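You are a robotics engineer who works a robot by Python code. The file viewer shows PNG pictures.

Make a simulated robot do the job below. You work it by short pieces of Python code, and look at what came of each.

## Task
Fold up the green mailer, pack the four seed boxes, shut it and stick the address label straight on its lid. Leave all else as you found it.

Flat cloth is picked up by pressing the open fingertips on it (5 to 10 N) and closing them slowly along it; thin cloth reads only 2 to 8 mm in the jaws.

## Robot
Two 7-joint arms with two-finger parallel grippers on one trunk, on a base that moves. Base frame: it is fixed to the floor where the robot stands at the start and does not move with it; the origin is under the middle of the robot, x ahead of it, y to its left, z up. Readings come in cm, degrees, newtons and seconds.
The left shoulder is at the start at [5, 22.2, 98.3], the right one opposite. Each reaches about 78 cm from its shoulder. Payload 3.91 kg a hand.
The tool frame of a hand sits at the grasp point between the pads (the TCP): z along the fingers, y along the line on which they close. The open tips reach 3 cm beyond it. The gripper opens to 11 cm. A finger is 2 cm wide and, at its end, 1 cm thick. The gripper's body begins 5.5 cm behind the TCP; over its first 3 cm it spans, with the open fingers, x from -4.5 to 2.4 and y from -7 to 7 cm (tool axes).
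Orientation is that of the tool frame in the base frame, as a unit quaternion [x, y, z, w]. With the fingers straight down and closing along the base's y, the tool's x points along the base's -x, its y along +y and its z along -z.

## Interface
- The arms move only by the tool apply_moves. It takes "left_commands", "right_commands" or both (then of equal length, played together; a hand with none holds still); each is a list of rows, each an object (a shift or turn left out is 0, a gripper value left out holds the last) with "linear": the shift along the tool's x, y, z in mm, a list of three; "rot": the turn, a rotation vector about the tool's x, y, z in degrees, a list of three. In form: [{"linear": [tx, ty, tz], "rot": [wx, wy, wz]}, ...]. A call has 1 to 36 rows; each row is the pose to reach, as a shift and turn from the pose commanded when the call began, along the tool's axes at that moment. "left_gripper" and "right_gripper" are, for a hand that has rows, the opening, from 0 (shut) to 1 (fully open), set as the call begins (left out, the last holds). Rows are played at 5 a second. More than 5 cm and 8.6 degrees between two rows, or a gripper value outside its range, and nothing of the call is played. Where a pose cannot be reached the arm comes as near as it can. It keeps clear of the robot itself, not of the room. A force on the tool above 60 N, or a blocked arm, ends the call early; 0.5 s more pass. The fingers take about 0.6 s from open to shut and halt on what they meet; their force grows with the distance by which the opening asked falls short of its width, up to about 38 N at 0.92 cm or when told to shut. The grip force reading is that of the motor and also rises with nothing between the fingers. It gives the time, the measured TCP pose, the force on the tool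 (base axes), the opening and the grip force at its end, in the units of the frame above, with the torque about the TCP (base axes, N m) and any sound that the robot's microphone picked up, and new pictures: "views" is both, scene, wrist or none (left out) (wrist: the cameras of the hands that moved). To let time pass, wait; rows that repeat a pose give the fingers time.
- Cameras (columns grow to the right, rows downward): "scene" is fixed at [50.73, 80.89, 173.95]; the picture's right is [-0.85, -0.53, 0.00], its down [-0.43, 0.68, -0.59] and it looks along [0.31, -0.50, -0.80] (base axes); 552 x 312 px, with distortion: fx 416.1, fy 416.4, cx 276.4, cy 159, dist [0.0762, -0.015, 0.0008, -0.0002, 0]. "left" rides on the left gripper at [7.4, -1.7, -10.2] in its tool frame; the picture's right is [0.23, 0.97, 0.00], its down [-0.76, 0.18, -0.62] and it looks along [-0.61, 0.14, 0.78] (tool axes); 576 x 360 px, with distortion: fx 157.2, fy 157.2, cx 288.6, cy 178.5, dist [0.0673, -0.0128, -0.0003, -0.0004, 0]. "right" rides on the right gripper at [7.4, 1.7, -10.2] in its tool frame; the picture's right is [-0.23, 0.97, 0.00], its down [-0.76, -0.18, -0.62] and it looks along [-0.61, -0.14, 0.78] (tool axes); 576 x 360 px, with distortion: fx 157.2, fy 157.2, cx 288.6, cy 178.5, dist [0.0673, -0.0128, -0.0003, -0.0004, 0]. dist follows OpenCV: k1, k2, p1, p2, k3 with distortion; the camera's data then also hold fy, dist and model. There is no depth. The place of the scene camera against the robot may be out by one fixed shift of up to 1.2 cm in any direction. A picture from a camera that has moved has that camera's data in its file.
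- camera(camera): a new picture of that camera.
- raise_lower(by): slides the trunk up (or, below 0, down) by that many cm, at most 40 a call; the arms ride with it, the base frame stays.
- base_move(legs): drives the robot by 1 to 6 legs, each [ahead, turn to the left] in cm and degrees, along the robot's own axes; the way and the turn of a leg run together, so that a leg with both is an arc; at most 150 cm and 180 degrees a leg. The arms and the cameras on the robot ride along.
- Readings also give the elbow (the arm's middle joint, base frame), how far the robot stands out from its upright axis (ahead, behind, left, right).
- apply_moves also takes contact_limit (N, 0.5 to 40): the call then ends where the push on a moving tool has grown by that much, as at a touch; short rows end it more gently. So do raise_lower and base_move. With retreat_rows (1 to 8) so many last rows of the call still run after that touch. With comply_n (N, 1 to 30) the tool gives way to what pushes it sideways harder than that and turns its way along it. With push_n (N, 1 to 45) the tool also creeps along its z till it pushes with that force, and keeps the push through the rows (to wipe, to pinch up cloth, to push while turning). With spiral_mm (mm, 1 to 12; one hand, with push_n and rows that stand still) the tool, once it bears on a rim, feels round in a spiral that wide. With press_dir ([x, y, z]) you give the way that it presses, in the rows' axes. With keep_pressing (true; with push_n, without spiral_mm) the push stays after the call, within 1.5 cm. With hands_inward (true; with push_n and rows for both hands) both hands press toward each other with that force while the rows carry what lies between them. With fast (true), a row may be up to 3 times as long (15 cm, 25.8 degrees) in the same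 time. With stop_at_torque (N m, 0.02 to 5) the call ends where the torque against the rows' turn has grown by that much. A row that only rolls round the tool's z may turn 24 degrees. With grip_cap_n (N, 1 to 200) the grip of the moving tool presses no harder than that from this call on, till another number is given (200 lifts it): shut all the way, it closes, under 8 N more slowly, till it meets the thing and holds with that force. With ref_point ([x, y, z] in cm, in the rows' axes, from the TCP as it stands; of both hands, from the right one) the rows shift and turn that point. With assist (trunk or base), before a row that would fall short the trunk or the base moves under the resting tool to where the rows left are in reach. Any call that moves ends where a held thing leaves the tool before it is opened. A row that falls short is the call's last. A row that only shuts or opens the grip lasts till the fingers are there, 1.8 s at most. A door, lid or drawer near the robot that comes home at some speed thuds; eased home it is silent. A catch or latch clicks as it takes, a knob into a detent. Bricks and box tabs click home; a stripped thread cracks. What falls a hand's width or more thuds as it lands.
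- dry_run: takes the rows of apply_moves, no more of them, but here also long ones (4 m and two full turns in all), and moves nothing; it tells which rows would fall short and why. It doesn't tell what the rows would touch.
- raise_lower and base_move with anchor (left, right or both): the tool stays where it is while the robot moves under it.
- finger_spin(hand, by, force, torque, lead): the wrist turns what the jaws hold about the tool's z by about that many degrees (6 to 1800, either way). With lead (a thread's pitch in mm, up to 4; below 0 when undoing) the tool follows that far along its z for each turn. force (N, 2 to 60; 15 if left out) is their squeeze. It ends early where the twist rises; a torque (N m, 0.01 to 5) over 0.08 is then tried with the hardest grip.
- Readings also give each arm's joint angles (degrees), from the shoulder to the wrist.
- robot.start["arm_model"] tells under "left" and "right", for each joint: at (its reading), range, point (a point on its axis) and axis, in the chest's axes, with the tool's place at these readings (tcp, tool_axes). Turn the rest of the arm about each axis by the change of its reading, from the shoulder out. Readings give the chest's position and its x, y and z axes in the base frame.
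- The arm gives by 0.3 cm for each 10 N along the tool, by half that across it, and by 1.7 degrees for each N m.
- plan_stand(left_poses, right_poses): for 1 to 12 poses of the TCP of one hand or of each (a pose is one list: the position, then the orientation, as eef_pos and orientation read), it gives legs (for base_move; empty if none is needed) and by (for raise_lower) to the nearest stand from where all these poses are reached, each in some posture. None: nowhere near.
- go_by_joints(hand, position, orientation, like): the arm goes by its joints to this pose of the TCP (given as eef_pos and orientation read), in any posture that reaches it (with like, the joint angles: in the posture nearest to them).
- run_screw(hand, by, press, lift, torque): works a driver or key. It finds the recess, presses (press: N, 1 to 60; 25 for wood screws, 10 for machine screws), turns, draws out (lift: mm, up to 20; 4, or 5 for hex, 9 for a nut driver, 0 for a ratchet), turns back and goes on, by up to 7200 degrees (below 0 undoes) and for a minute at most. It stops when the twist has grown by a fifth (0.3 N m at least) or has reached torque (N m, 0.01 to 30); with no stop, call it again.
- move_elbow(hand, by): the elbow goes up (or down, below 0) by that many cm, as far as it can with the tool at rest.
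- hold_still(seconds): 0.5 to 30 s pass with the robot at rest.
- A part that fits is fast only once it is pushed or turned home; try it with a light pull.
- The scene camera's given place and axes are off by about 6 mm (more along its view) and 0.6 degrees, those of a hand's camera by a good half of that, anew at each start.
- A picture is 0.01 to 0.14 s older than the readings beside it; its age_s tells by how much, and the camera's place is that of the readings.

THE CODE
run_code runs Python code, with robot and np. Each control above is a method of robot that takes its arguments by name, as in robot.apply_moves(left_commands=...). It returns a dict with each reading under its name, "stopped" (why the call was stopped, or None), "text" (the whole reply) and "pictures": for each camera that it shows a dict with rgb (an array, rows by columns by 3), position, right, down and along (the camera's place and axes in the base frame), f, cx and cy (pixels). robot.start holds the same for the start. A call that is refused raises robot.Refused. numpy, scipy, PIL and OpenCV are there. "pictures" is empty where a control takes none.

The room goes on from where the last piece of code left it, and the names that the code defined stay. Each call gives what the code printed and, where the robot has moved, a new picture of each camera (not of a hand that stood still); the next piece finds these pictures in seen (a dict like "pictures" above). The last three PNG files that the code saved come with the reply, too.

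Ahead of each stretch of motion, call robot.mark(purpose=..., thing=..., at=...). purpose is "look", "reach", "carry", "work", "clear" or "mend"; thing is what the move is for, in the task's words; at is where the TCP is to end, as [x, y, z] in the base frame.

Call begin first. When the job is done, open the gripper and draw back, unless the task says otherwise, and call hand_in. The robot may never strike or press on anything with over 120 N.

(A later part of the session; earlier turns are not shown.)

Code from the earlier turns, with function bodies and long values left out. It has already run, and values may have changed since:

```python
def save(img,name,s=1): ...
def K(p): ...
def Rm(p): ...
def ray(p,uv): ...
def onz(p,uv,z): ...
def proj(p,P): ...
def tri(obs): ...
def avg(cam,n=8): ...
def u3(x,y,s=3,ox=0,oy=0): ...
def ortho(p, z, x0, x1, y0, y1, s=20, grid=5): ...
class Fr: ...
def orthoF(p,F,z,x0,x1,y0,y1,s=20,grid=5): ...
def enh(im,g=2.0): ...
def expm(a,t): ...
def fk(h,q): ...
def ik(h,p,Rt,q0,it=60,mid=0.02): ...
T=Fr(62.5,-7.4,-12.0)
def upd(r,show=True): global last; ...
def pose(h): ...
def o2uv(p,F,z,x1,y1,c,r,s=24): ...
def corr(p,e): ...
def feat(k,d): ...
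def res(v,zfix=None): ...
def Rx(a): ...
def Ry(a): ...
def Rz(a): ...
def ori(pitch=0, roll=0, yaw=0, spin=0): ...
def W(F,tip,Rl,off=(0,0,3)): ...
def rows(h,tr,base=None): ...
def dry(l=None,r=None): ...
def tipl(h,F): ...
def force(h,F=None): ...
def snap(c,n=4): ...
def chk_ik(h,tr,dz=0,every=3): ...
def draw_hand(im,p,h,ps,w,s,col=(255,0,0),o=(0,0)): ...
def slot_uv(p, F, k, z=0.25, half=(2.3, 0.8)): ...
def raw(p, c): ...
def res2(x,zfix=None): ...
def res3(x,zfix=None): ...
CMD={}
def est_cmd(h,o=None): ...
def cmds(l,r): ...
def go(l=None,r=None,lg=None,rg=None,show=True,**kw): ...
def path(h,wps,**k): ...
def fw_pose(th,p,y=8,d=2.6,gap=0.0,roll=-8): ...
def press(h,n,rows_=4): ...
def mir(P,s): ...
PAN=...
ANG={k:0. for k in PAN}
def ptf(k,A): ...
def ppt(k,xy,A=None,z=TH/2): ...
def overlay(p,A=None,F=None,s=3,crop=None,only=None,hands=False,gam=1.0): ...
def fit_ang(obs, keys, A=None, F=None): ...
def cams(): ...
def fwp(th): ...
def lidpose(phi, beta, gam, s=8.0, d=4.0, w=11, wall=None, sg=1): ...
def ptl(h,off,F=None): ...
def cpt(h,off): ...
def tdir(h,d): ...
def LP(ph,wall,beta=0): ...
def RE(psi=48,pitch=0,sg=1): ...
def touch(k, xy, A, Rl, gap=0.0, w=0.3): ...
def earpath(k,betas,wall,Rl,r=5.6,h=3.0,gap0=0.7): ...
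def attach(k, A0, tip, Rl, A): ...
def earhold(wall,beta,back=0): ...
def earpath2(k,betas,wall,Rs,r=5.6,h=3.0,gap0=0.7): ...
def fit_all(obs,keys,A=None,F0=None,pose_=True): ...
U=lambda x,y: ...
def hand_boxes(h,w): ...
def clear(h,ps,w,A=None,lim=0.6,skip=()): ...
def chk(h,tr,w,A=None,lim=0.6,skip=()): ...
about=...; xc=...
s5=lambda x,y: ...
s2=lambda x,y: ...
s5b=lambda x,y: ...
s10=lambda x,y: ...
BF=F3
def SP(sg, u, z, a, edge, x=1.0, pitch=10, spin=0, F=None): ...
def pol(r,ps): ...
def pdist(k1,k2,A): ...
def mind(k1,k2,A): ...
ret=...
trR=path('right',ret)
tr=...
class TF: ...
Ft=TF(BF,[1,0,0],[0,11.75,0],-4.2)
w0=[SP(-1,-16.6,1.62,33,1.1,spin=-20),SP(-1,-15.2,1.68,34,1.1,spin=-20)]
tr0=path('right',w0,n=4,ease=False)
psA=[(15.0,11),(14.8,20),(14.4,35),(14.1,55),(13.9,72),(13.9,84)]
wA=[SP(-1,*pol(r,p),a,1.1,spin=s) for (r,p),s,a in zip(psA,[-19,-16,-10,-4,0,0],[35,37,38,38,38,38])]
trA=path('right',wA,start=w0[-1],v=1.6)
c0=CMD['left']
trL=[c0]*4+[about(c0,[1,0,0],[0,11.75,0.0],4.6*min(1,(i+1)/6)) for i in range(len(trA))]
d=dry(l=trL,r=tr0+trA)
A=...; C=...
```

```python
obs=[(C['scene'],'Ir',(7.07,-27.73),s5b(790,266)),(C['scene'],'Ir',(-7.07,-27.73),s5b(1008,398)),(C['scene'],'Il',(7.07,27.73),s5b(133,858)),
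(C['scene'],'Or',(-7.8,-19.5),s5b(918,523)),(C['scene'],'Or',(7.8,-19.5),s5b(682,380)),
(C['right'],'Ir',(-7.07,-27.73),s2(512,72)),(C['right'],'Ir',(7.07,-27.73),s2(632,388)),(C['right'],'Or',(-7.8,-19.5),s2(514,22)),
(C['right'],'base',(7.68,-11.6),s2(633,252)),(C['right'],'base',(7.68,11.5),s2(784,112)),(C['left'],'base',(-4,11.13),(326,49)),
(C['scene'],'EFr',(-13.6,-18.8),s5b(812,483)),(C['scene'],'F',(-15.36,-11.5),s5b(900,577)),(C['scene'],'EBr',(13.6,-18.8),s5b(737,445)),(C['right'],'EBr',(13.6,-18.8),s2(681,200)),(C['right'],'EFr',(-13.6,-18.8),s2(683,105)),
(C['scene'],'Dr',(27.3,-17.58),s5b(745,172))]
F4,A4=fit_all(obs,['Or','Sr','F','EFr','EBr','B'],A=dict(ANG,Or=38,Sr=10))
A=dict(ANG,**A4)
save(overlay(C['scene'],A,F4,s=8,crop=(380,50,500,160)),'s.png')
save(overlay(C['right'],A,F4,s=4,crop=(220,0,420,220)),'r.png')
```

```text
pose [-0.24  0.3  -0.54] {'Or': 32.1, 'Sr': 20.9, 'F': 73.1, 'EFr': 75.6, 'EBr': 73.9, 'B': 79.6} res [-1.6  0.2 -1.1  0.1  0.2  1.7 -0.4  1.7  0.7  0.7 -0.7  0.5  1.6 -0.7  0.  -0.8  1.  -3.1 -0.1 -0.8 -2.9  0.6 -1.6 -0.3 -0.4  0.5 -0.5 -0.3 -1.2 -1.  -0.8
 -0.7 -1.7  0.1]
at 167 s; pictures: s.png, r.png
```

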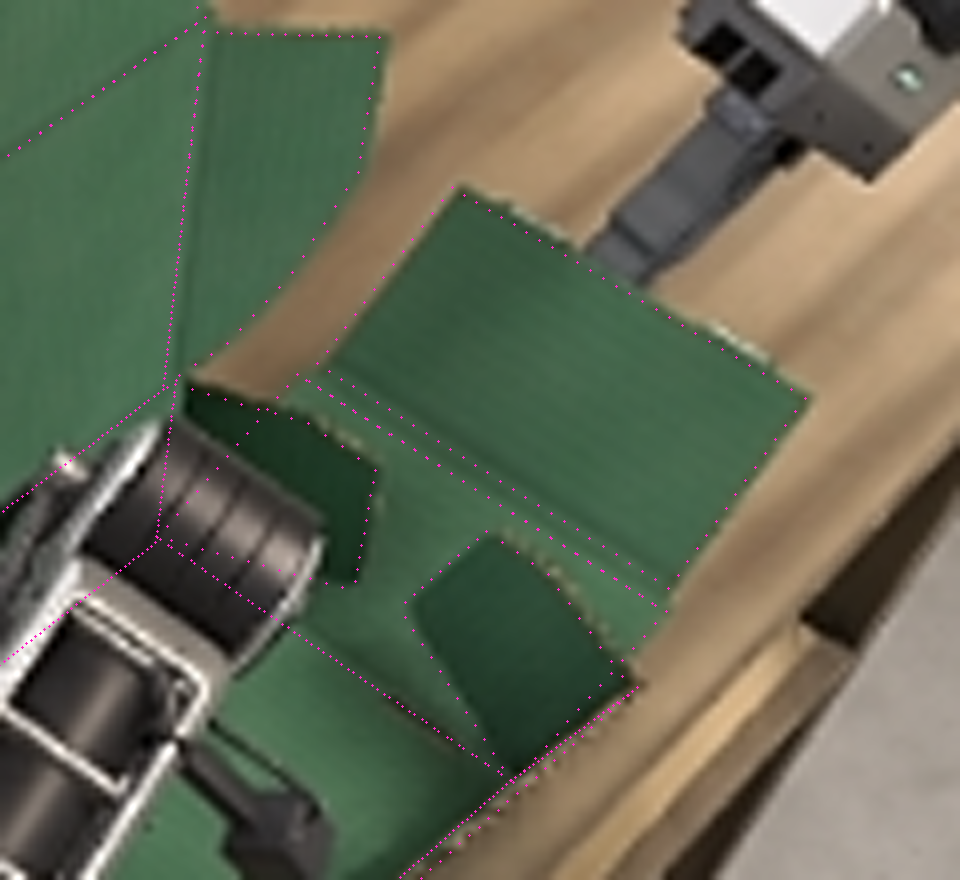

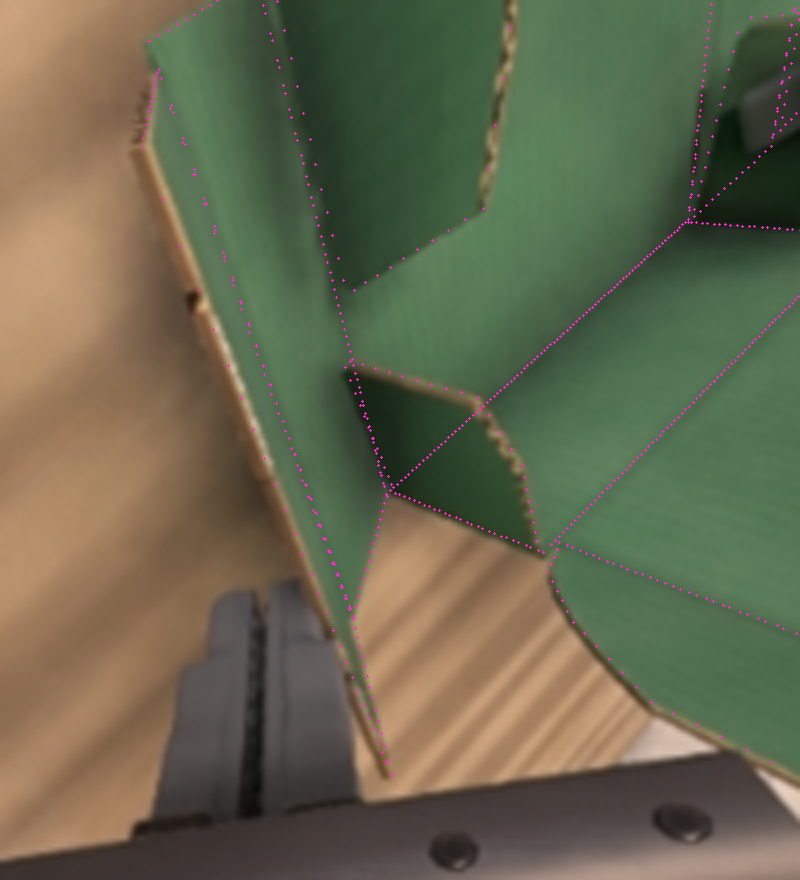

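```python
BF=F4;ANG.update(A4)
psA=[(13.0,48),(11.7,61),(10.7,75),(10.2,88),(10.0,96)]
wA=[SP(-1,*pol(r,p),a,1.1,spin=s,x=x) for (r,p),s,a,x in zip(psA,[-6,-3,0,0,0],[42,45,45,44,42],[1.6,2,2.2,2.2,2.2])]
for (r,p),ps,t0 in zip(psA,wA,[40,53,68,81,88]): print(p,clear('right',ps,0.25,dict(ANG,Or=t0,Sr=25,EBr=90,EFr=90),lim=1.0))
trA=path('right',wA,v=1.4)
d=dry(r=trA)
if 'every row' in d['text']:
    robot.mark(purpose='work',thing='right side wall of the mailer',at=wA[-1][0].round(1).tolist())
    o=go(r=trA,contact_limit=9)
    C=cams()
    A=dict(ANG,Or=87,Sr=15,Ir=20,EBr=90,EFr=90)
    save(overlay(C['scene'],A,BF,s=5,crop=(280,20,500,240)),'s.png')
    save(overlay(C['right'],A,BF,s=2),'r.png')
    save(overlay(C['left'],A,BF,s=2),'l.png')
```

```text
48 ['Ir/tip 0.2']
61 ['Ir/tip -0.0']
75 ['Ir/tip -0.1']
88 ['Or/tip 0.9', 'Sr/tip 0.6', 'Ir/tip -0.2']
96 ['Or/tip 0.5', 'Sr/tip 0.2', 'Ir/tip -0.4']
dry: every row is in reach
t=172.4  
  l tip [ 3.86 10.82  2.57] z [ 0.3   0.05 -0.95] F [1.7 3.4 8.1] mean None T [ 0.04 -0.39  0.21] w 0.22 g 38.1
  r tip [  2.2  -11.78   9.35] z [ 0.17  0.66 -0.73] F [-0.4 -3.9  2.7] mean None T [ 0.04 -0.01  0.02] w 0.21 g 0.0
at 173 s; pictures: scene, right, s.png, r.png, l.png
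```

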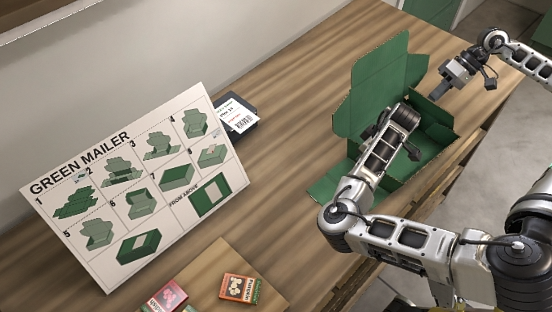

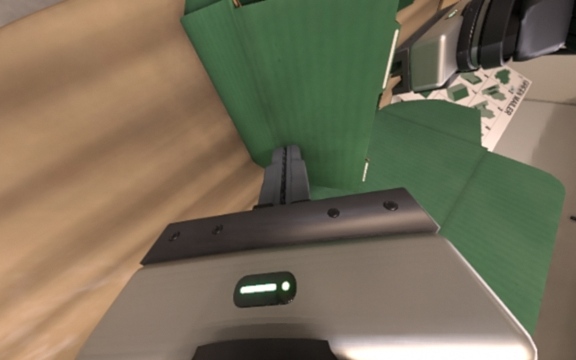

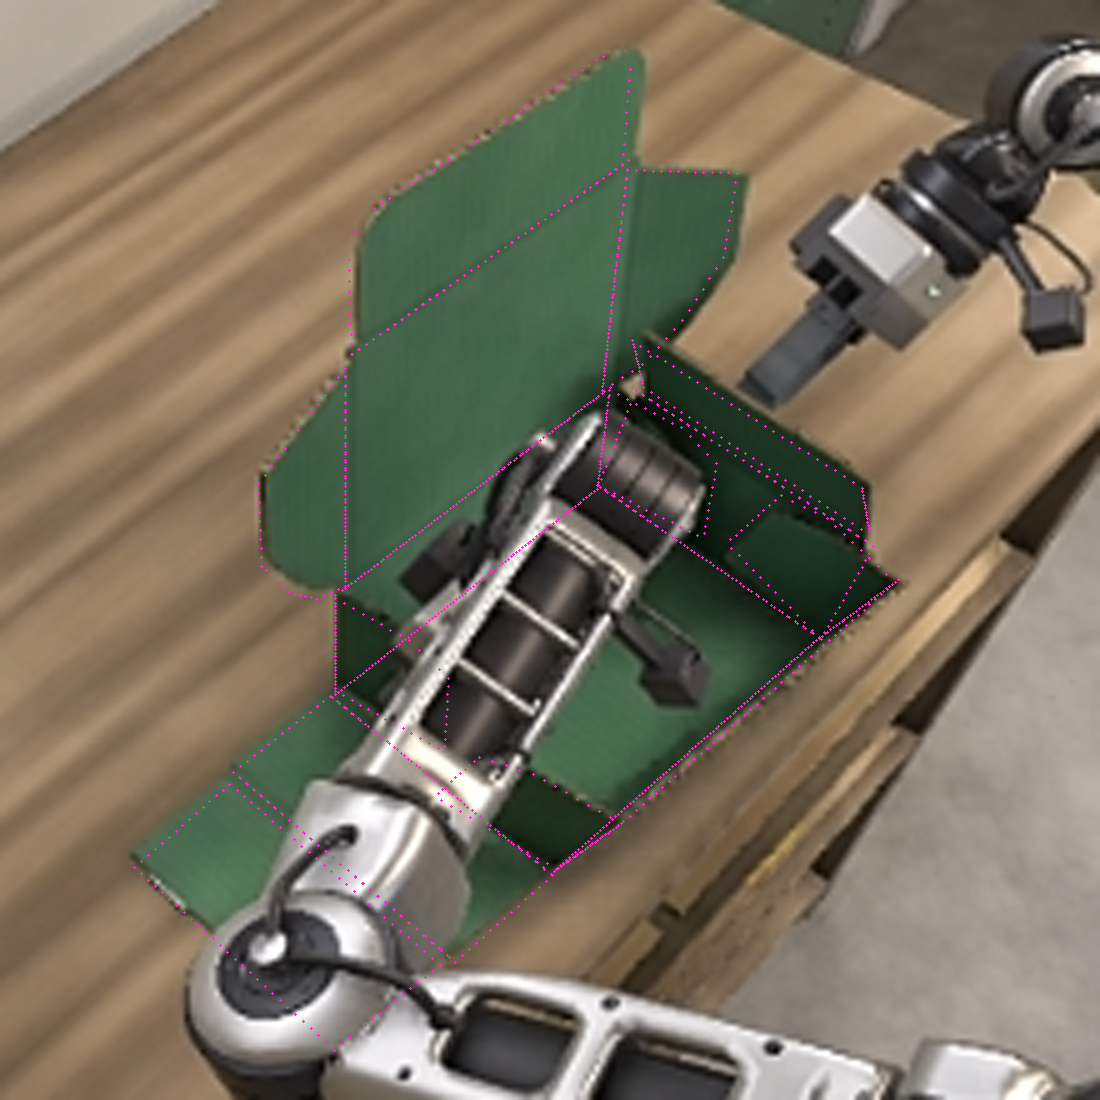

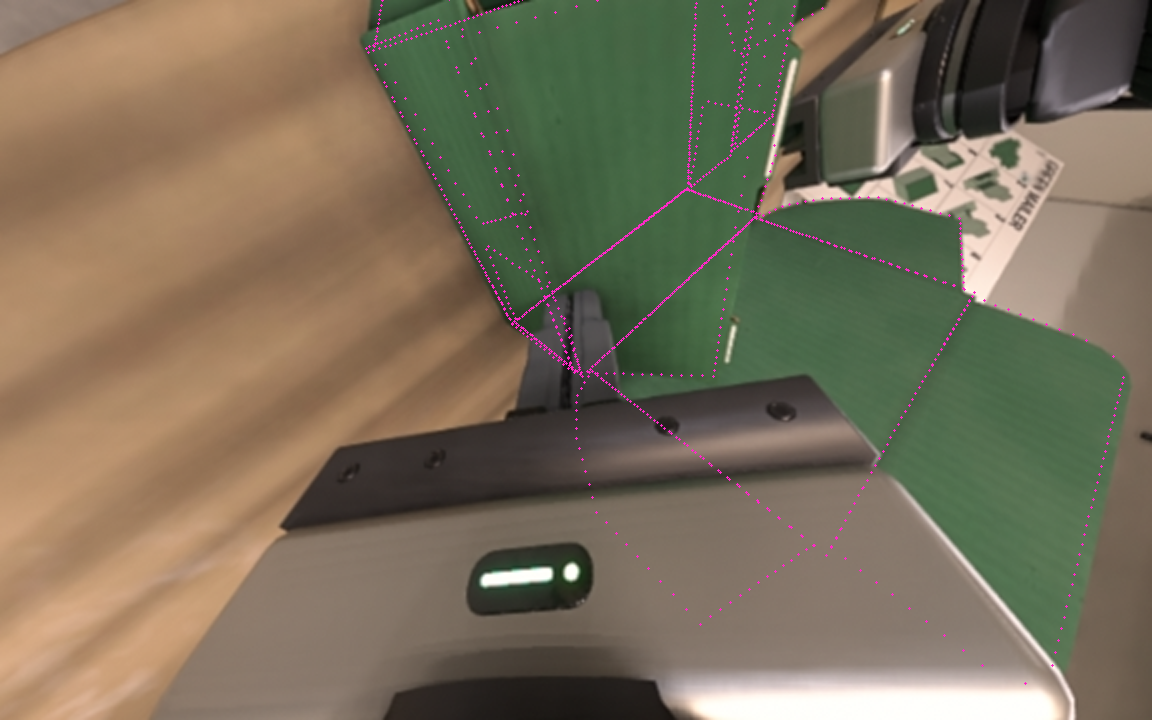

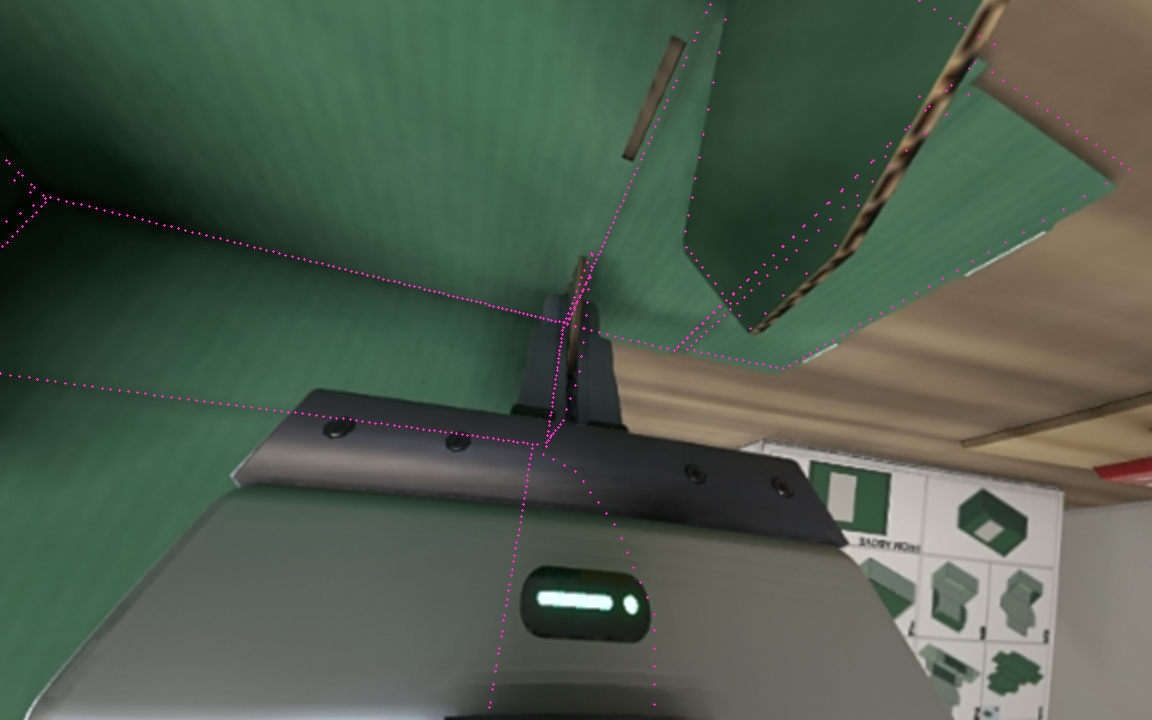

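```python
obs=[(C['scene'],'Ir',(7.07,-27.73),s5b(640,333)),(C['scene'],'Ir',(-7.07,-27.73),s5b(868,487)),(C['scene'],'Il',(7.07,27.73),s5b(133,858)),
(C['right'],'Or',(-7.8,-11.75),s2(362,42)),(C['right'],'Or',(7.8,-11.75),s2(512,322)),(C['right'],'Or',(-7.8,-19.5),s2(462,0)),(C['right'],'Ir',[(-7,-27.73),(7,-27.73)],s2(752,240)),
(C['left'],'Il',(-7.07,27.73),s2(1115,183)),(C['left'],'Il',(7.07,27.73),s2(785,369)),(C['left'],'base',(-4,11.13),s2(654,98))]
F5,A5=fit_all(obs,['Or','Ir'],A=dict(ANG,Or=87,Sr=16,Ir=18))
BF=F5;ANG.update(A5);ANG.update(Sr=16,EBr=90,EFr=90)
print(ptl('right',(0,1.1,3)),tipl('left',BF))
def SC(sg,u,z,a,w,x=2.2,pitch=18,F=None):
    # pose from the lowest corner of the inner pad's tip edge
    return W(F or BF,[x,sg*(11.75-u),z],ori(pitch=pitch,roll=-sg*a),off=(0.9*np.sign(pitch),-sg*w/2,3))
def chain(phi,rho,t0=89):
    t0=np.radians(t0);a1=t0+np.radians(phi/2);a2=t0+np.radians(phi);d=lambda a:np.array([-np.cos(a),np.sin(a)])
    return np.array([0,.125])+7.75*d(t0)+.7*d(a1)+rho*d(a2)+0.12*d(a2-np.pi/2)
WB=4.2
wB=[];AB=[]
for phi,rho,a,p,B in [(48,2.9,41,12,81),(62,2.8,39,15,85),(76,2.7,37,18,88),(90,2.7,34,18,88.5),(104,2.9,27,18,88.5)]:
    u,z=chain(phi,rho);ps=SC(-1,u,z,a,WB,x=1.4,pitch=p);wB.append(ps);A=dict(ANG,Or=89,Sr=phi/2,Ir=phi/2,B=B);AB.append(A)
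    print(phi,round(u,2),round(z,2),'outer tip u,z',(BF.l(ps[0]+ps[1]@[0,-WB/2,3])+[0,11.75,0])[1:].round(2),clear('right',ps,WB,A,lim=0.9),round(mind('Ir','Dr',A),2),round(mind('Sr','Dr',A),2))
print(ptl('right',(0.9,0.1,3)))
```

```text
pose [-0.06  0.06 -0.73] {'Or': 93.0, 'Ir': 4.6} res [-0.2  0.3 -0.2 -0.7 -0.5  1.   1.7 -1.5 -0.5  0.3  0.6 -0.8 -2.  -0.4  2.  -2.5 -2.8  0.7 -2.5  3.6]
[  2.4  -10.99  10.08] [ 3.78 10.8   2.57]
48 2.18 10.58 outer tip u,z [-1.12  7.97] ['Or/tip 0.7', 'Sr/tip 0.7', 'Ir/tip 0.0'] 1.19 1.16
62 2.61 9.94 outer tip u,z [-0.81  7.48] ['EBr/tip 0.9', 'Or/tip 0.4', 'Sr/tip 0.6', 'Ir/tip 0.1'] 0.68 0.63
76 2.86 9.25 outer tip u,z [-0.66  6.94] ['EBr/tip 0.6', 'Or/tip 0.3', 'Sr/tip 0.9', 'Ir/tip 0.1'] 0.3 0.24
90 3.05 8.54 outer tip u,z [-0.59  6.43] ['EBr/tip 0.6', 'Or/tip 0.3', 'Ir/tip 0.1'] 0.26 0.2
104 3.26 7.78 outer tip u,z [-0.61  6.12] ['EBr/tip 0.6', 'Or/tip 0.3', 'Ir/tip 0.1'] 0.28 0.22
[  1.52 -11.64   9.3 ]
at 173 s; pictures: none, as the robot has not moved
```

```python
WB=4.0
wB=[SC(-1,*chain(phi,rho),a,WB,x=1.4,pitch=p) for phi,rho,a,p in [(48,2.9,41,12),(62,2.8,39,15),(76,2.7,37,18),(90,2.7,34,18),(104,2.9,27,18)]]
trB=path('right',wB,n=12)
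c0=CMD['left']
trL=[about(c0,[0,-1,0],[7.68,0,0.13],9*min(1,(i+1)/7)) for i in range(12)]
d=dry(l=trL,r=trB)
if 'every row' in d['text']:
    robot.mark(purpose='work',thing='right inner wall of the mailer',at=wB[-1][0].round(1).tolist())
    o=go(l=trL,r=trB,rg=WB,contact_limit=16)
    C=cams()
    ANG.update(Or=89,Sr=52,Ir=52,B=88.5,F=78)
    save(overlay(C['scene'],ANG,BF,s=5,crop=(280,20,500,240)),'s.png')
    save(overlay(C['right'],ANG,BF,s=2),'r.png')
```

```text
dry: every row is in reach
t=175.2 stopped in row 11 (right hand): the force on the tool changed by as much as was asked; the commanded pose now lies on the row's line, as far along as the tool got 
  l tip [ 3.54 10.81  2.12] z [ 0.44  0.05 -0.9 ] F [-0.8  1.5  2.2] mean None T [-0.06 -0.07  0.  ] w 0.22 g 38.1
  r tip [  2.38 -10.71   8.28] z [ 0.32  0.51 -0.8 ] F [ 0.5 -2.4  2.9] mean None T [0.07 0.03 0.02] w 3.99 g 0.0
at 175 s; pictures: scene, right, left, s.png, r.png
```

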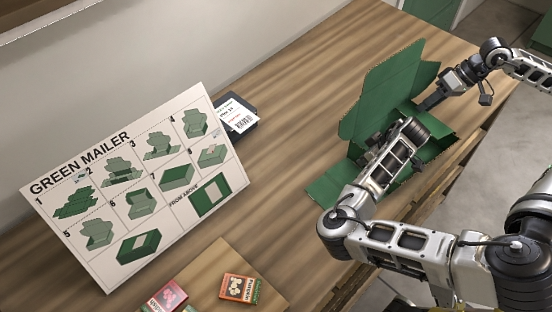

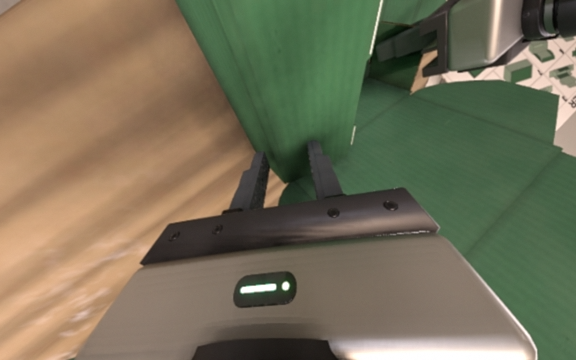

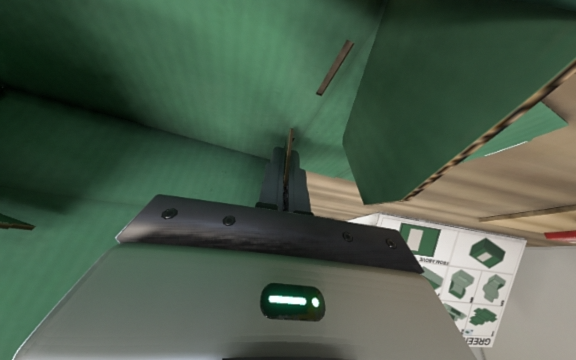

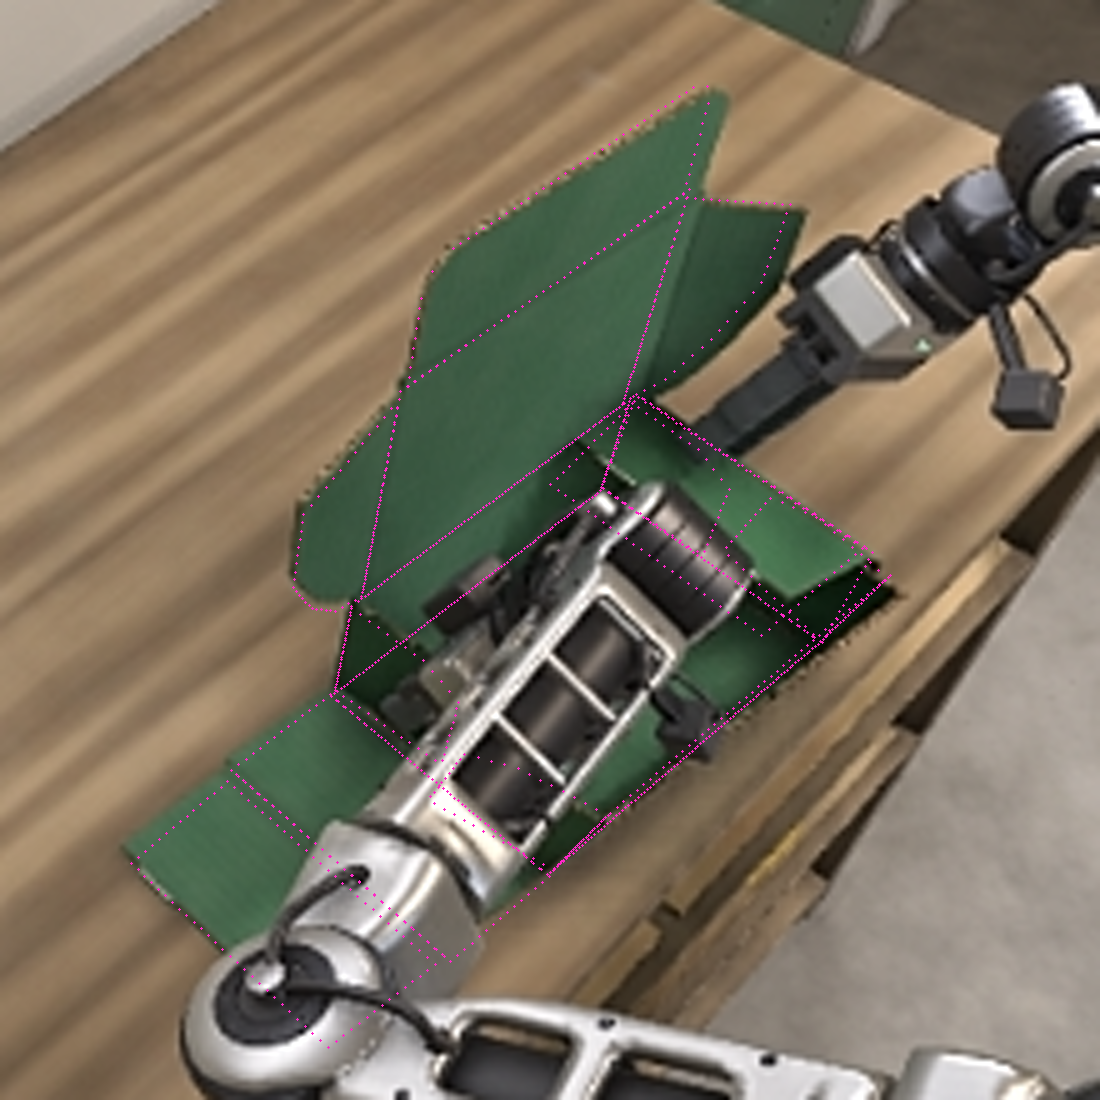

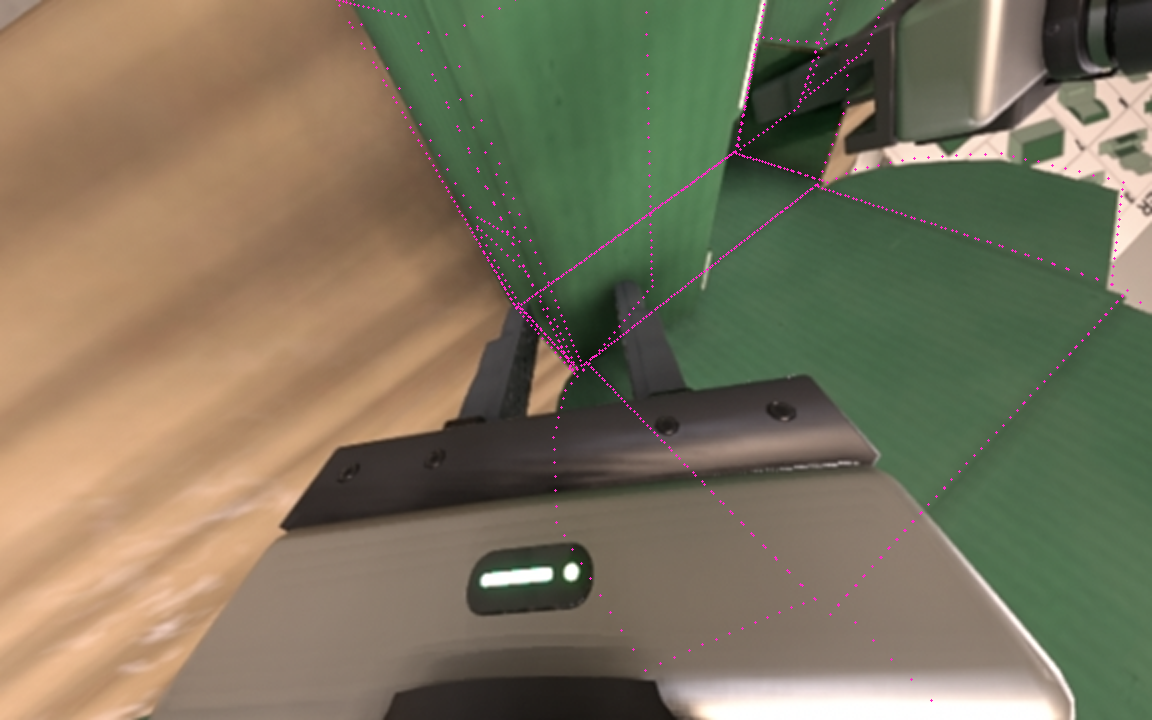

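```python
print(last['text'])
save(enh(C['scene']['rgb'][85:165,385:475],1.8),'s.png',11)
save(enh(C['left']['rgb'][40:300,0:200],1.6),'l.png',4)
```

```text
clock: 175.2
left_eef_pos: [64.79, 12.37, 84.81]
left_orientation: [0.093, 0.969, -0.019, 0.227]
left_wrist_force: [-0.3, 1.7, 2.2]
left_wrist_torque: [-0.08, -0.05, 0.0]
left_gripper_width: 0.22
left_grasp_force: 38.1
left_joint angles: [58.5, 16.9, -80.5, 103.9, 34.1, -94.6, 84.1]
left_elbow: [58.91, 42.34, 99.38]
right_eef_pos: [57.38, -9.31, 90.67]
right_orientation: [0.183, 0.93, 0.252, 0.195]
right_wrist_force: [-0.2, -2.4, 2.9]
right_wrist_torque: [0.08, 0.01, 0.02]
right_gripper_width: 3.99
right_grasp_force: 0.0
right_joint angles: [16.7, 51.2, -16.2, 119.1, -108.5, 75.8, -137.2]
right_elbow: [22.23, -24.4, 96.42]
left joints allow a turn about the tool's z of: [290.0, -130.0]
right joints allow a turn about the tool's z of: [330.0, -40.0]
trunk travel left (down, up): [-38.7, 9.6]
robot x, y, heading: [22.1, 22.32, -15.1]
stands out: [46.0, 29.3, 34.5, 52.5]
chest position: [22.07, 22.26, 114.44]
chest axes: [[0.966, -0.2585, 0.0004], [0.2585, 0.966, 0.0001], [-0.0004, 0.0, 1.0]]
stopped in row 11 (right hand): the force on the tool changed by as much as was asked; the commanded pose now lies on the row's line, as far along as the tool got
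at 175 s; pictures: s.png, l.png
```

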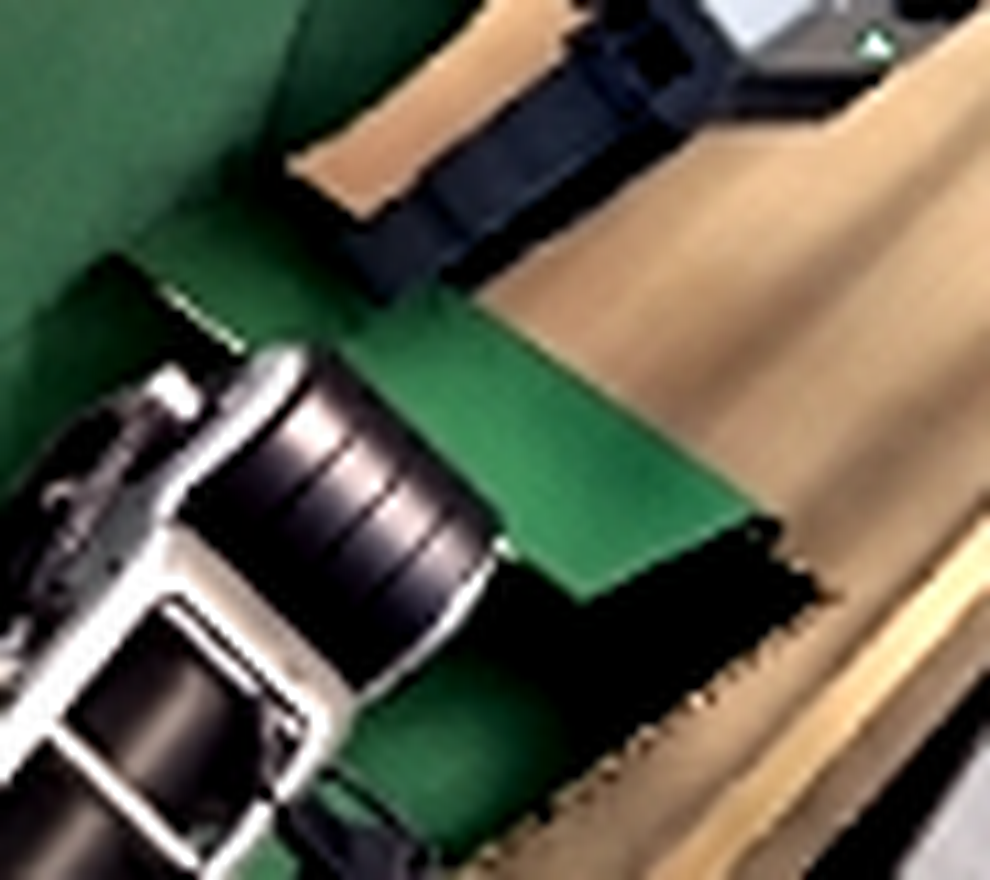

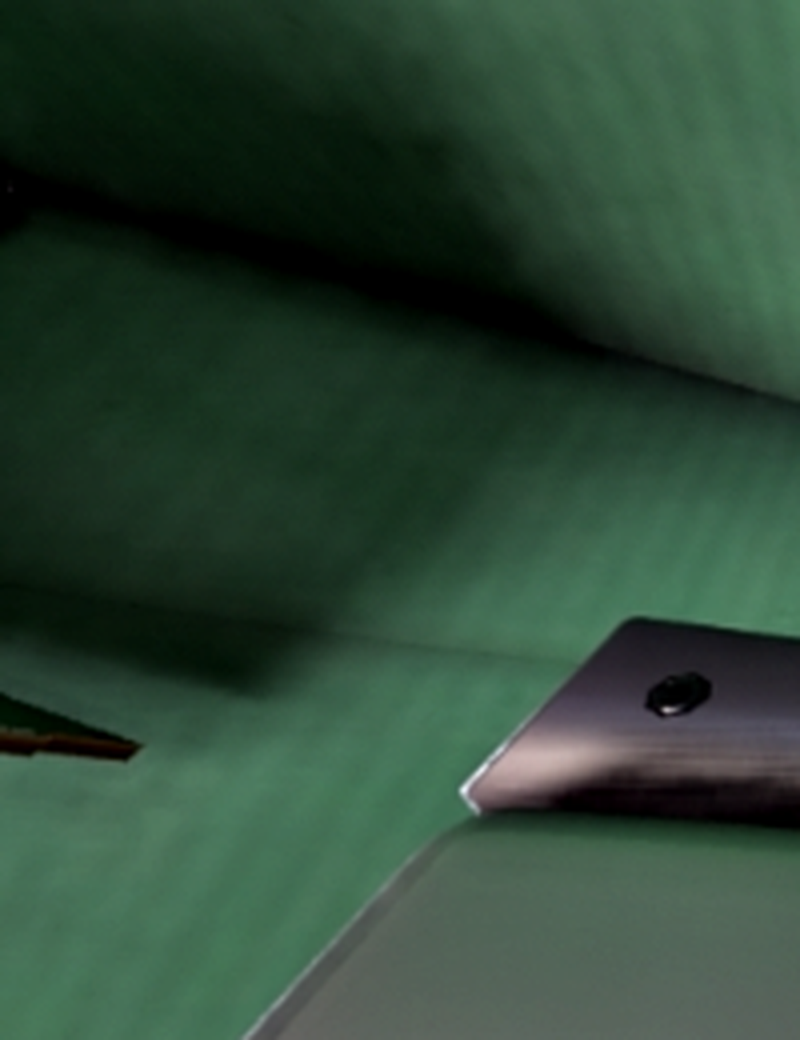

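```python
s11=lambda x,y:u3(x,y,11,385,85)
obs=[(C['scene'],'Ir',(7.07,-27.73),s11(112,253)),(C['scene'],'Ir',(-7.07,-27.73),s11(587,600)),(C['scene'],'Il',(7.07,27.73),s5b(120,848)),
(C['scene'],'Or',(-7.8,-19.5),s11(782,524)),(C['scene'],'F',(-15.36,-11.5),s11(826,598)),(C['scene'],'Ir',(-7.4,-20.2),s11(752,515)),
(C['left'],'Ir',(7.07,-27.73),u3(138,748,4,0,40)),(C['left'],'Il',(-7.07,27.73),(566,127)),(C['left'],'base',(-4,11.13),(335,67)),
(C['right'],'Or',[(-7.8,-11.75),(7.8,-11.75)],s2(400,90)),(C['right'],'Ir',[(-7,-27.73),(7,-27.73)],s2(720,190)),(C['right'],'Ir',(7.07,-27.73),s2(697,322)),(C['right'],'B',(15.3,11.5),s2(822,186))]
F6,A6=fit_all(obs,['Or','Ir','F','B'],A=dict(ANG,Or=89,Sr=38,Ir=38,F=73))
A=dict(ANG,Sr=38,**A6)
print(ppt('EFr',PAN['EFr'][3],A).round(2));print(ppt('EBr',PAN['EBr'][3],A).round(2));print(ppt('Sr',PAN['Sr'][3],A).round(2))
print(tipl('left',F6),F6.R.T@pose('left')[1], T.l(F6.o),F6.a-T.a)
save(overlay(C['scene'],A,F6,s=8,crop=(380,70,500,180)),'s.png')
```

```text
pose [-0.29  0.43 -2.49] {'Or': 88.8, 'Ir': 38.1, 'F': 74.8, 'B': 87.0} res [-0.3  0.4 -1.2  0.5 -0.5  1.  -0.7  1.  -0.2  0.2  0.5  0.3 -1.3  1.3 -0.8 -6.6 -2.2  4.5  2.6 -1.4 -0.5 -0.1 -0.6 -5.6 -1.  -0.5]
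[[ -7.76 -11.5    0.42]
 [ -1.1  -11.5    2.23]
 [ -0.82 -11.5    2.74]
 [ -2.19 -11.5    7.76]
 [ -4.93 -11.5    8.31]
 [ -9.62 -11.5    7.29]]
[[  7.7  -11.5    0.43]
 [  0.81 -11.5    0.79]
 [  0.43 -11.5    1.23]
 [  0.7  -11.5    6.43]
 [  3.26 -11.5    7.54]
 [  8.07 -11.5    7.54]]
[[ -7.4  -11.91   7.88]
 [  7.4  -11.91   7.88]
 [  7.4  -11.49   8.44]
 [ -7.4  -11.49   8.44]]
[ 3.38 10.54  2.12] [[-0.89 -0.15  0.44]
 [-0.13  0.99  0.07]
 [-0.44  0.01 -0.9 ]] [-5.24  9.84  0.  ] -7.365237448829603
at 175 s; pictures: s.png
```

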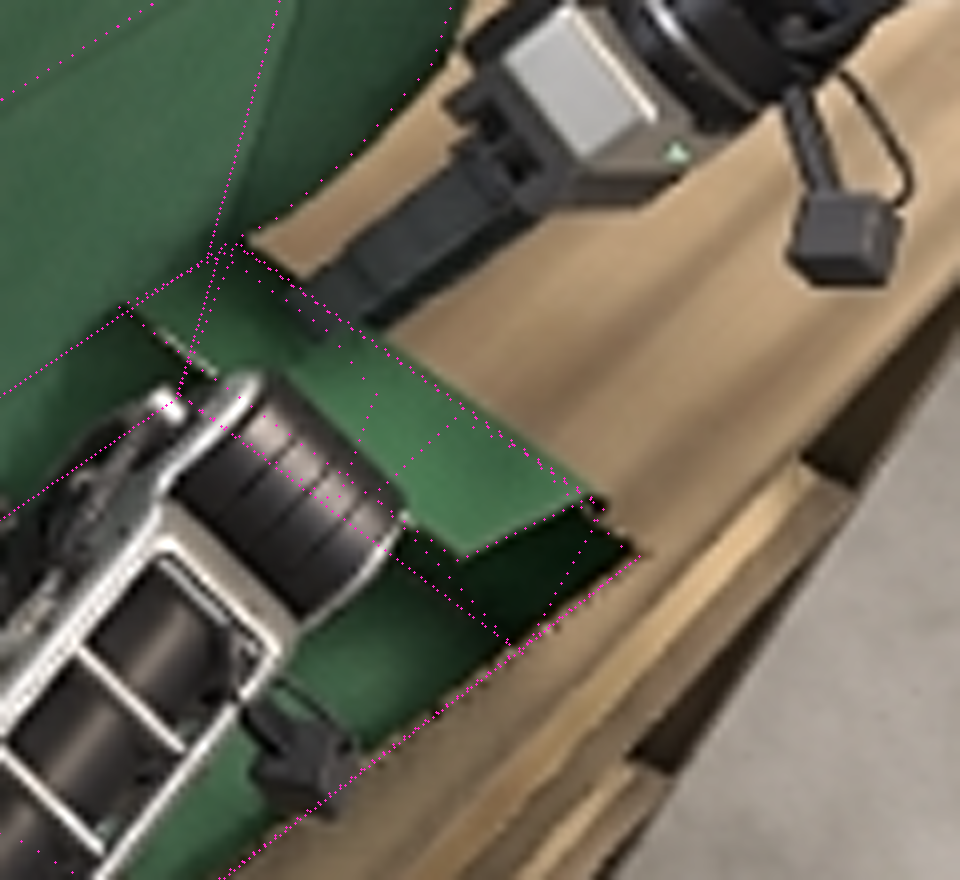

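```python
BF=F6;ANG.update(Sr=38,**A6);ANG.update(EBl=98)
c0=CMD['left']
robot.mark(purpose='work',thing='green mailer (hold it down)',at=c0[0].round(1).tolist())
tr=[about(c0,[0,-1,0],[7.68,0,0.13],3.2*u) for u in (0.3,0.6,0.85,1,1,1)]
o=go(l=tr,push_n=24,press_dir=tdir('left',[0,0,-1]),keep_pressing=True)
print(xc())
C=cams()
ANG.update(B=91)
save(overlay(C['scene'],ANG,BF,s=5,crop=(280,20,500,240)),'s.png')
save(overlay(C['right'],ANG,BF,s=2),'r.png')
for x in (-1,1):
    for y in (-2,2,3): print(x,y,(ptl('right',(x,y,3))+[0,11.75,0]).round(2))
```

```text
t=176.6  {'left_still pressing with': 24}
  l tip [ 3.35 10.63  1.9 ] z [ 0.48  0.07 -0.87] F [-2.7  2.8 25.1] mean [-2.48  3.91 24.63] T [0.09 0.22 0.2 ] w 0.22 g 38.2
  r tip [  3.16 -10.99   8.41] z [ 0.3   0.53 -0.8 ] F [ 1.  -2.7  3.7] mean [ 1.08 -2.16  3.41] T [ 0.07 -0.02 -0.03] w 4.0 g 0.1
(np.float64(1.4118428717386073), np.float64(10.117619496883693))
-1 -2 [ 4.19 -1.06  7.6 ]
-1 2 [4.04 2.31 9.76]
-1 3 [ 4.01  3.15 10.3 ]
1 -2 [ 2.29 -0.79  7.06]
1 2 [2.14 2.57 9.22]
1 3 [2.1  3.41 9.76]
at 177 s; pictures: scene, left, s.png, r.png
```

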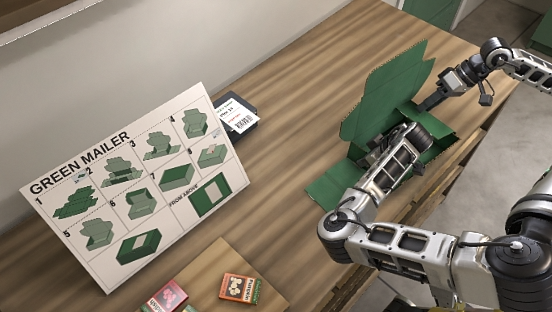

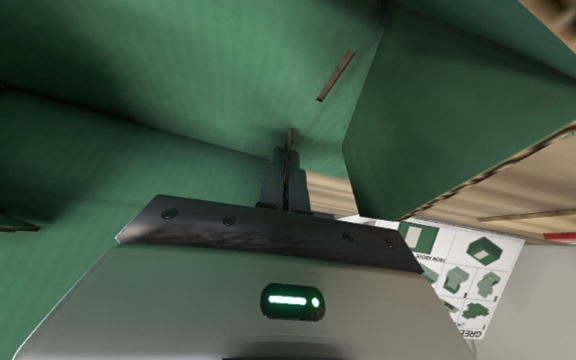

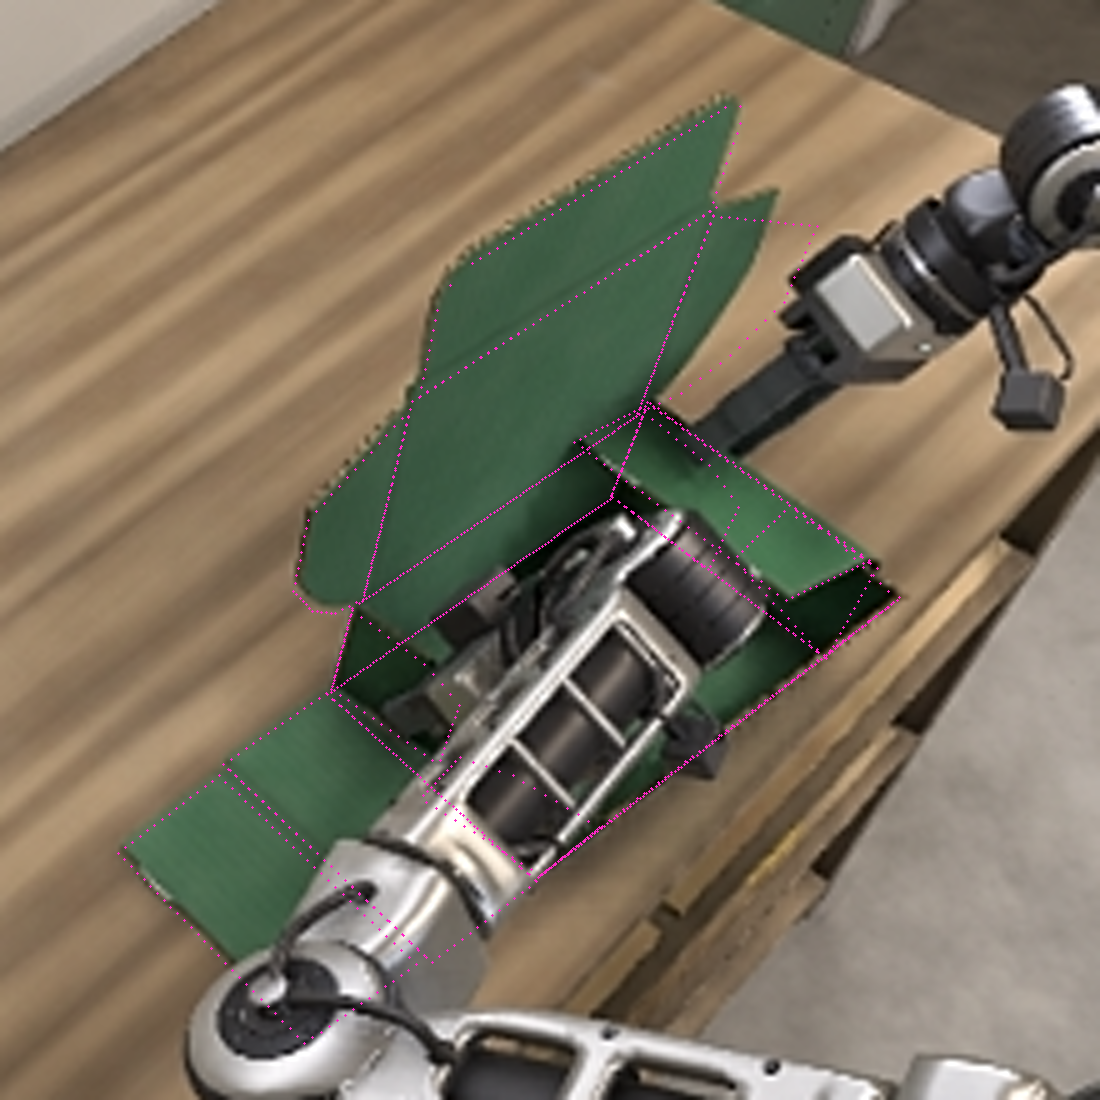

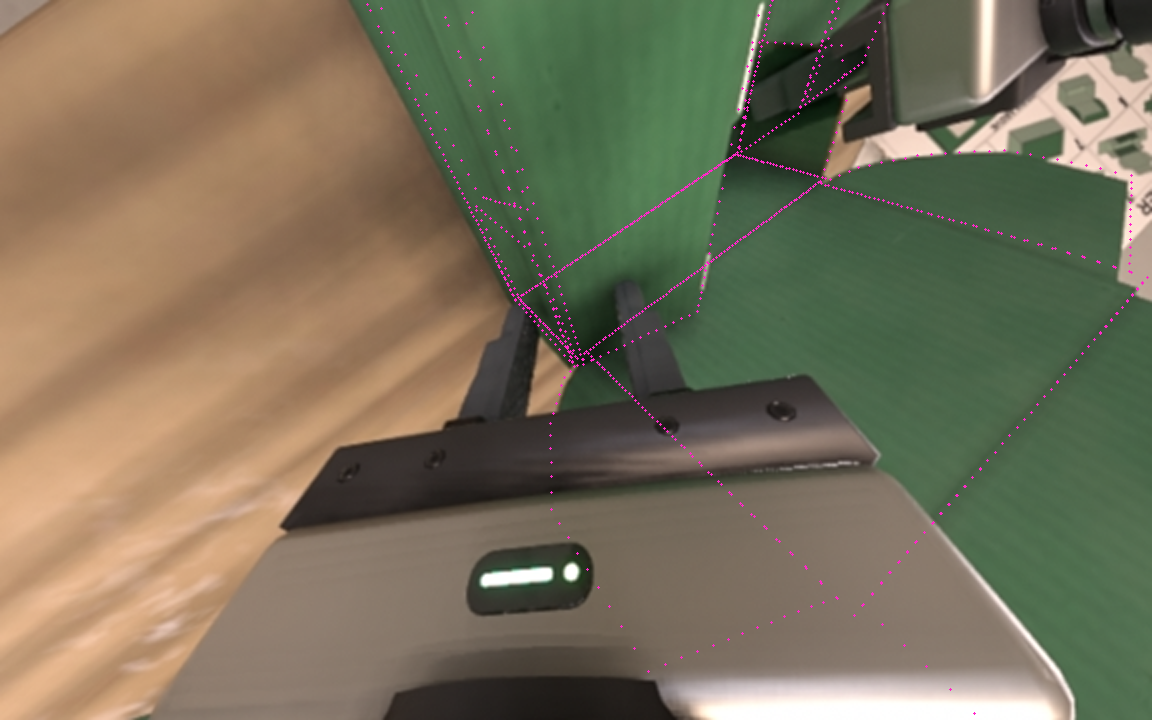

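```python
def OP(x,u,z,psi,a,p,w,F=None):
    return W(F or BF,[x,u-11.75,z],ori(pitch=p,roll=a,yaw=psi),off=(0,-w/2,3))
def corners(ps,w,s=1): return np.array([BF.l(ps[0]+ps[1]@[x,s*y,3])+[0,11.75,0] for x in(-1,1) for y in(w/2,w/2+1)])
def onsurf(x,u,psi,a,p,w,phi,ref):
    # height such that the inner fingertip lies on the inner wall at angle phi (through point ref=(u,z))
    c=corners(OP(x,u,0,psi,a,p,w),w);d=c[:,2]-(ref[1]+(c[:,1]-ref[0])/np.tan(np.radians(phi)))
    return OP(x,u,-d.min(),psi,a,p,w)
WD=6.2;ref=(2.57,9.25)
PP=[(2.6,-1.6,0,30,15),(-3.0,-1.4,-20,29,4),(-8.2,-1.15,-38,28,-7),(-10.2,-0.3,-48,27,-13),(-8.15,0.05,-48,27,-14)]
wD=[onsurf(*q,WD,77,ref) for q in PP]
A=dict(ANG,Dr=0)
for q,ps in zip(PP,wD): print(q,'O',corners(ps,WD,-1)[[0,2]].round(1).tolist(),'I',corners(ps,WD)[[0,2]].round(1).tolist(),clear('right',ps,WD,A,lim=0.7))
trD=path('right',wD[:4],v=1.6,w=6)
chk('right',trD,WD,A,lim=0.4,skip=('Ir',))
trE=path('right',wD[4:],start=wD[3],n=4)
print(len(trD));chk_ik('right',trD+trE)
d=dry(r=trD+trE)
```

```text
(2.6, -1.6, 0, 30, 15) O [[3.6, -1.7, 6.9], [1.6, -1.5, 6.5]] I [[3.6, 3.6, 10.0], [1.6, 3.9, 9.6]] ['Ir/tip 0.1']
(-3.0, -1.4, -20, 29, 4) O [[-2.1, -1.8, 6.7], [-3.9, -1.0, 6.6]] I [[-0.2, 3.3, 9.7], [-2.1, 4.1, 9.6]] ['Ir/tip 0.0']
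(-8.2, -1.15, -38, 28, -7) O [[-7.4, -1.7, 6.4], [-9.0, -0.6, 6.6]] I [[-4.0, 2.6, 9.3], [-5.6, 3.7, 9.5]] ['Ir/tip 0.0']
(-10.2, -0.3, -48, 27, -13) O [[-9.5, -1.0, 6.5], [-10.9, 0.4, 6.9]] I [[-5.4, 2.7, 9.3], [-6.8, 4.1, 9.7]] ['Ir/tip 0.1']
(-8.15, 0.05, -48, 27, -14) O [[-7.4, -0.6, 6.6], [-8.9, 0.7, 7.0]] I [[-3.3, 3.1, 9.4], [-4.8, 4.4, 9.8]] ['F/tip -0.1', 'EFr/tip -0.3', 'Or/tip -0.0', 'Ir/tip 0.0']
10
0 [  20.   51.  -19.  119. -109.   79. -134.] err 0.0 0.0 elbow [-35. -25.  17.]
3 [  17.   54.  -20.  127. -111.   81. -114.] err 0.0 0.0 elbow [-36. -26.  18.]
6 [   9.   59.  -15.  135. -109.   79.  -95.] err 0.0 0.0 elbow [-39. -27.  19.]
9 [   3.   62.  -12.  139. -108.   77.  -81.] err 0.0 0.0 elbow [-40. -28.  20.]
12 [   9.   60.  -16.  135. -106.   78.  -82.] err 0.0 0.0 elbow [-39. -27.  20.]
13 [  10.   60.  -17.  134. -106.   78.  -83.] err 0.0 0.0 elbow [-38. -27.  20.]
dry: every row is in reach
at 177 s; pictures: scene
```

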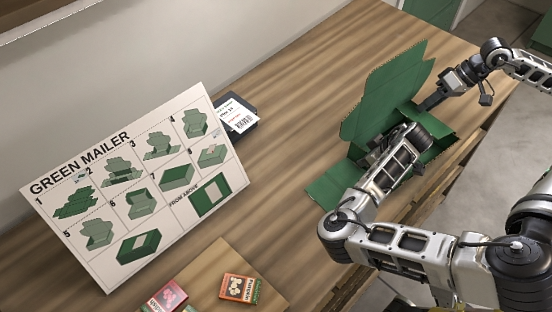

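```python
robot.mark(purpose='mend',thing='front wall of the mailer (its ear blocks the fold)',at=wD[-1][0].round(1).tolist())
o=go(r=path('right',wD[:4],n=13),rg=WD,contact_limit=12)
C=cams();ANG.update(Dr=0)
save(overlay(C['scene'],ANG,BF,s=5,crop=(280,20,500,240)),'s.png')
save(overlay(C['right'],ANG,BF,s=3,crop=(120,0,480,260)),'r.png')
```

```text
t=181.6  {'left_still pressing with': 24}
  l tip [ 3.28 10.39  1.9 ] z [ 0.49  0.07 -0.87] F [-0.7  2.1 24.5] mean None T [0.04 0.15 0.11] w 0.22 g 37.8
  r tip [ -8.14 -10.3    8.1 ] z [ 0.18  0.46 -0.87] F [ 1.7 -1.5  3.7] mean None T [ 0.05 -0.1  -0.07] w 6.21 g 0.1
at 182 s; pictures: scene, right, s.png, r.png
```

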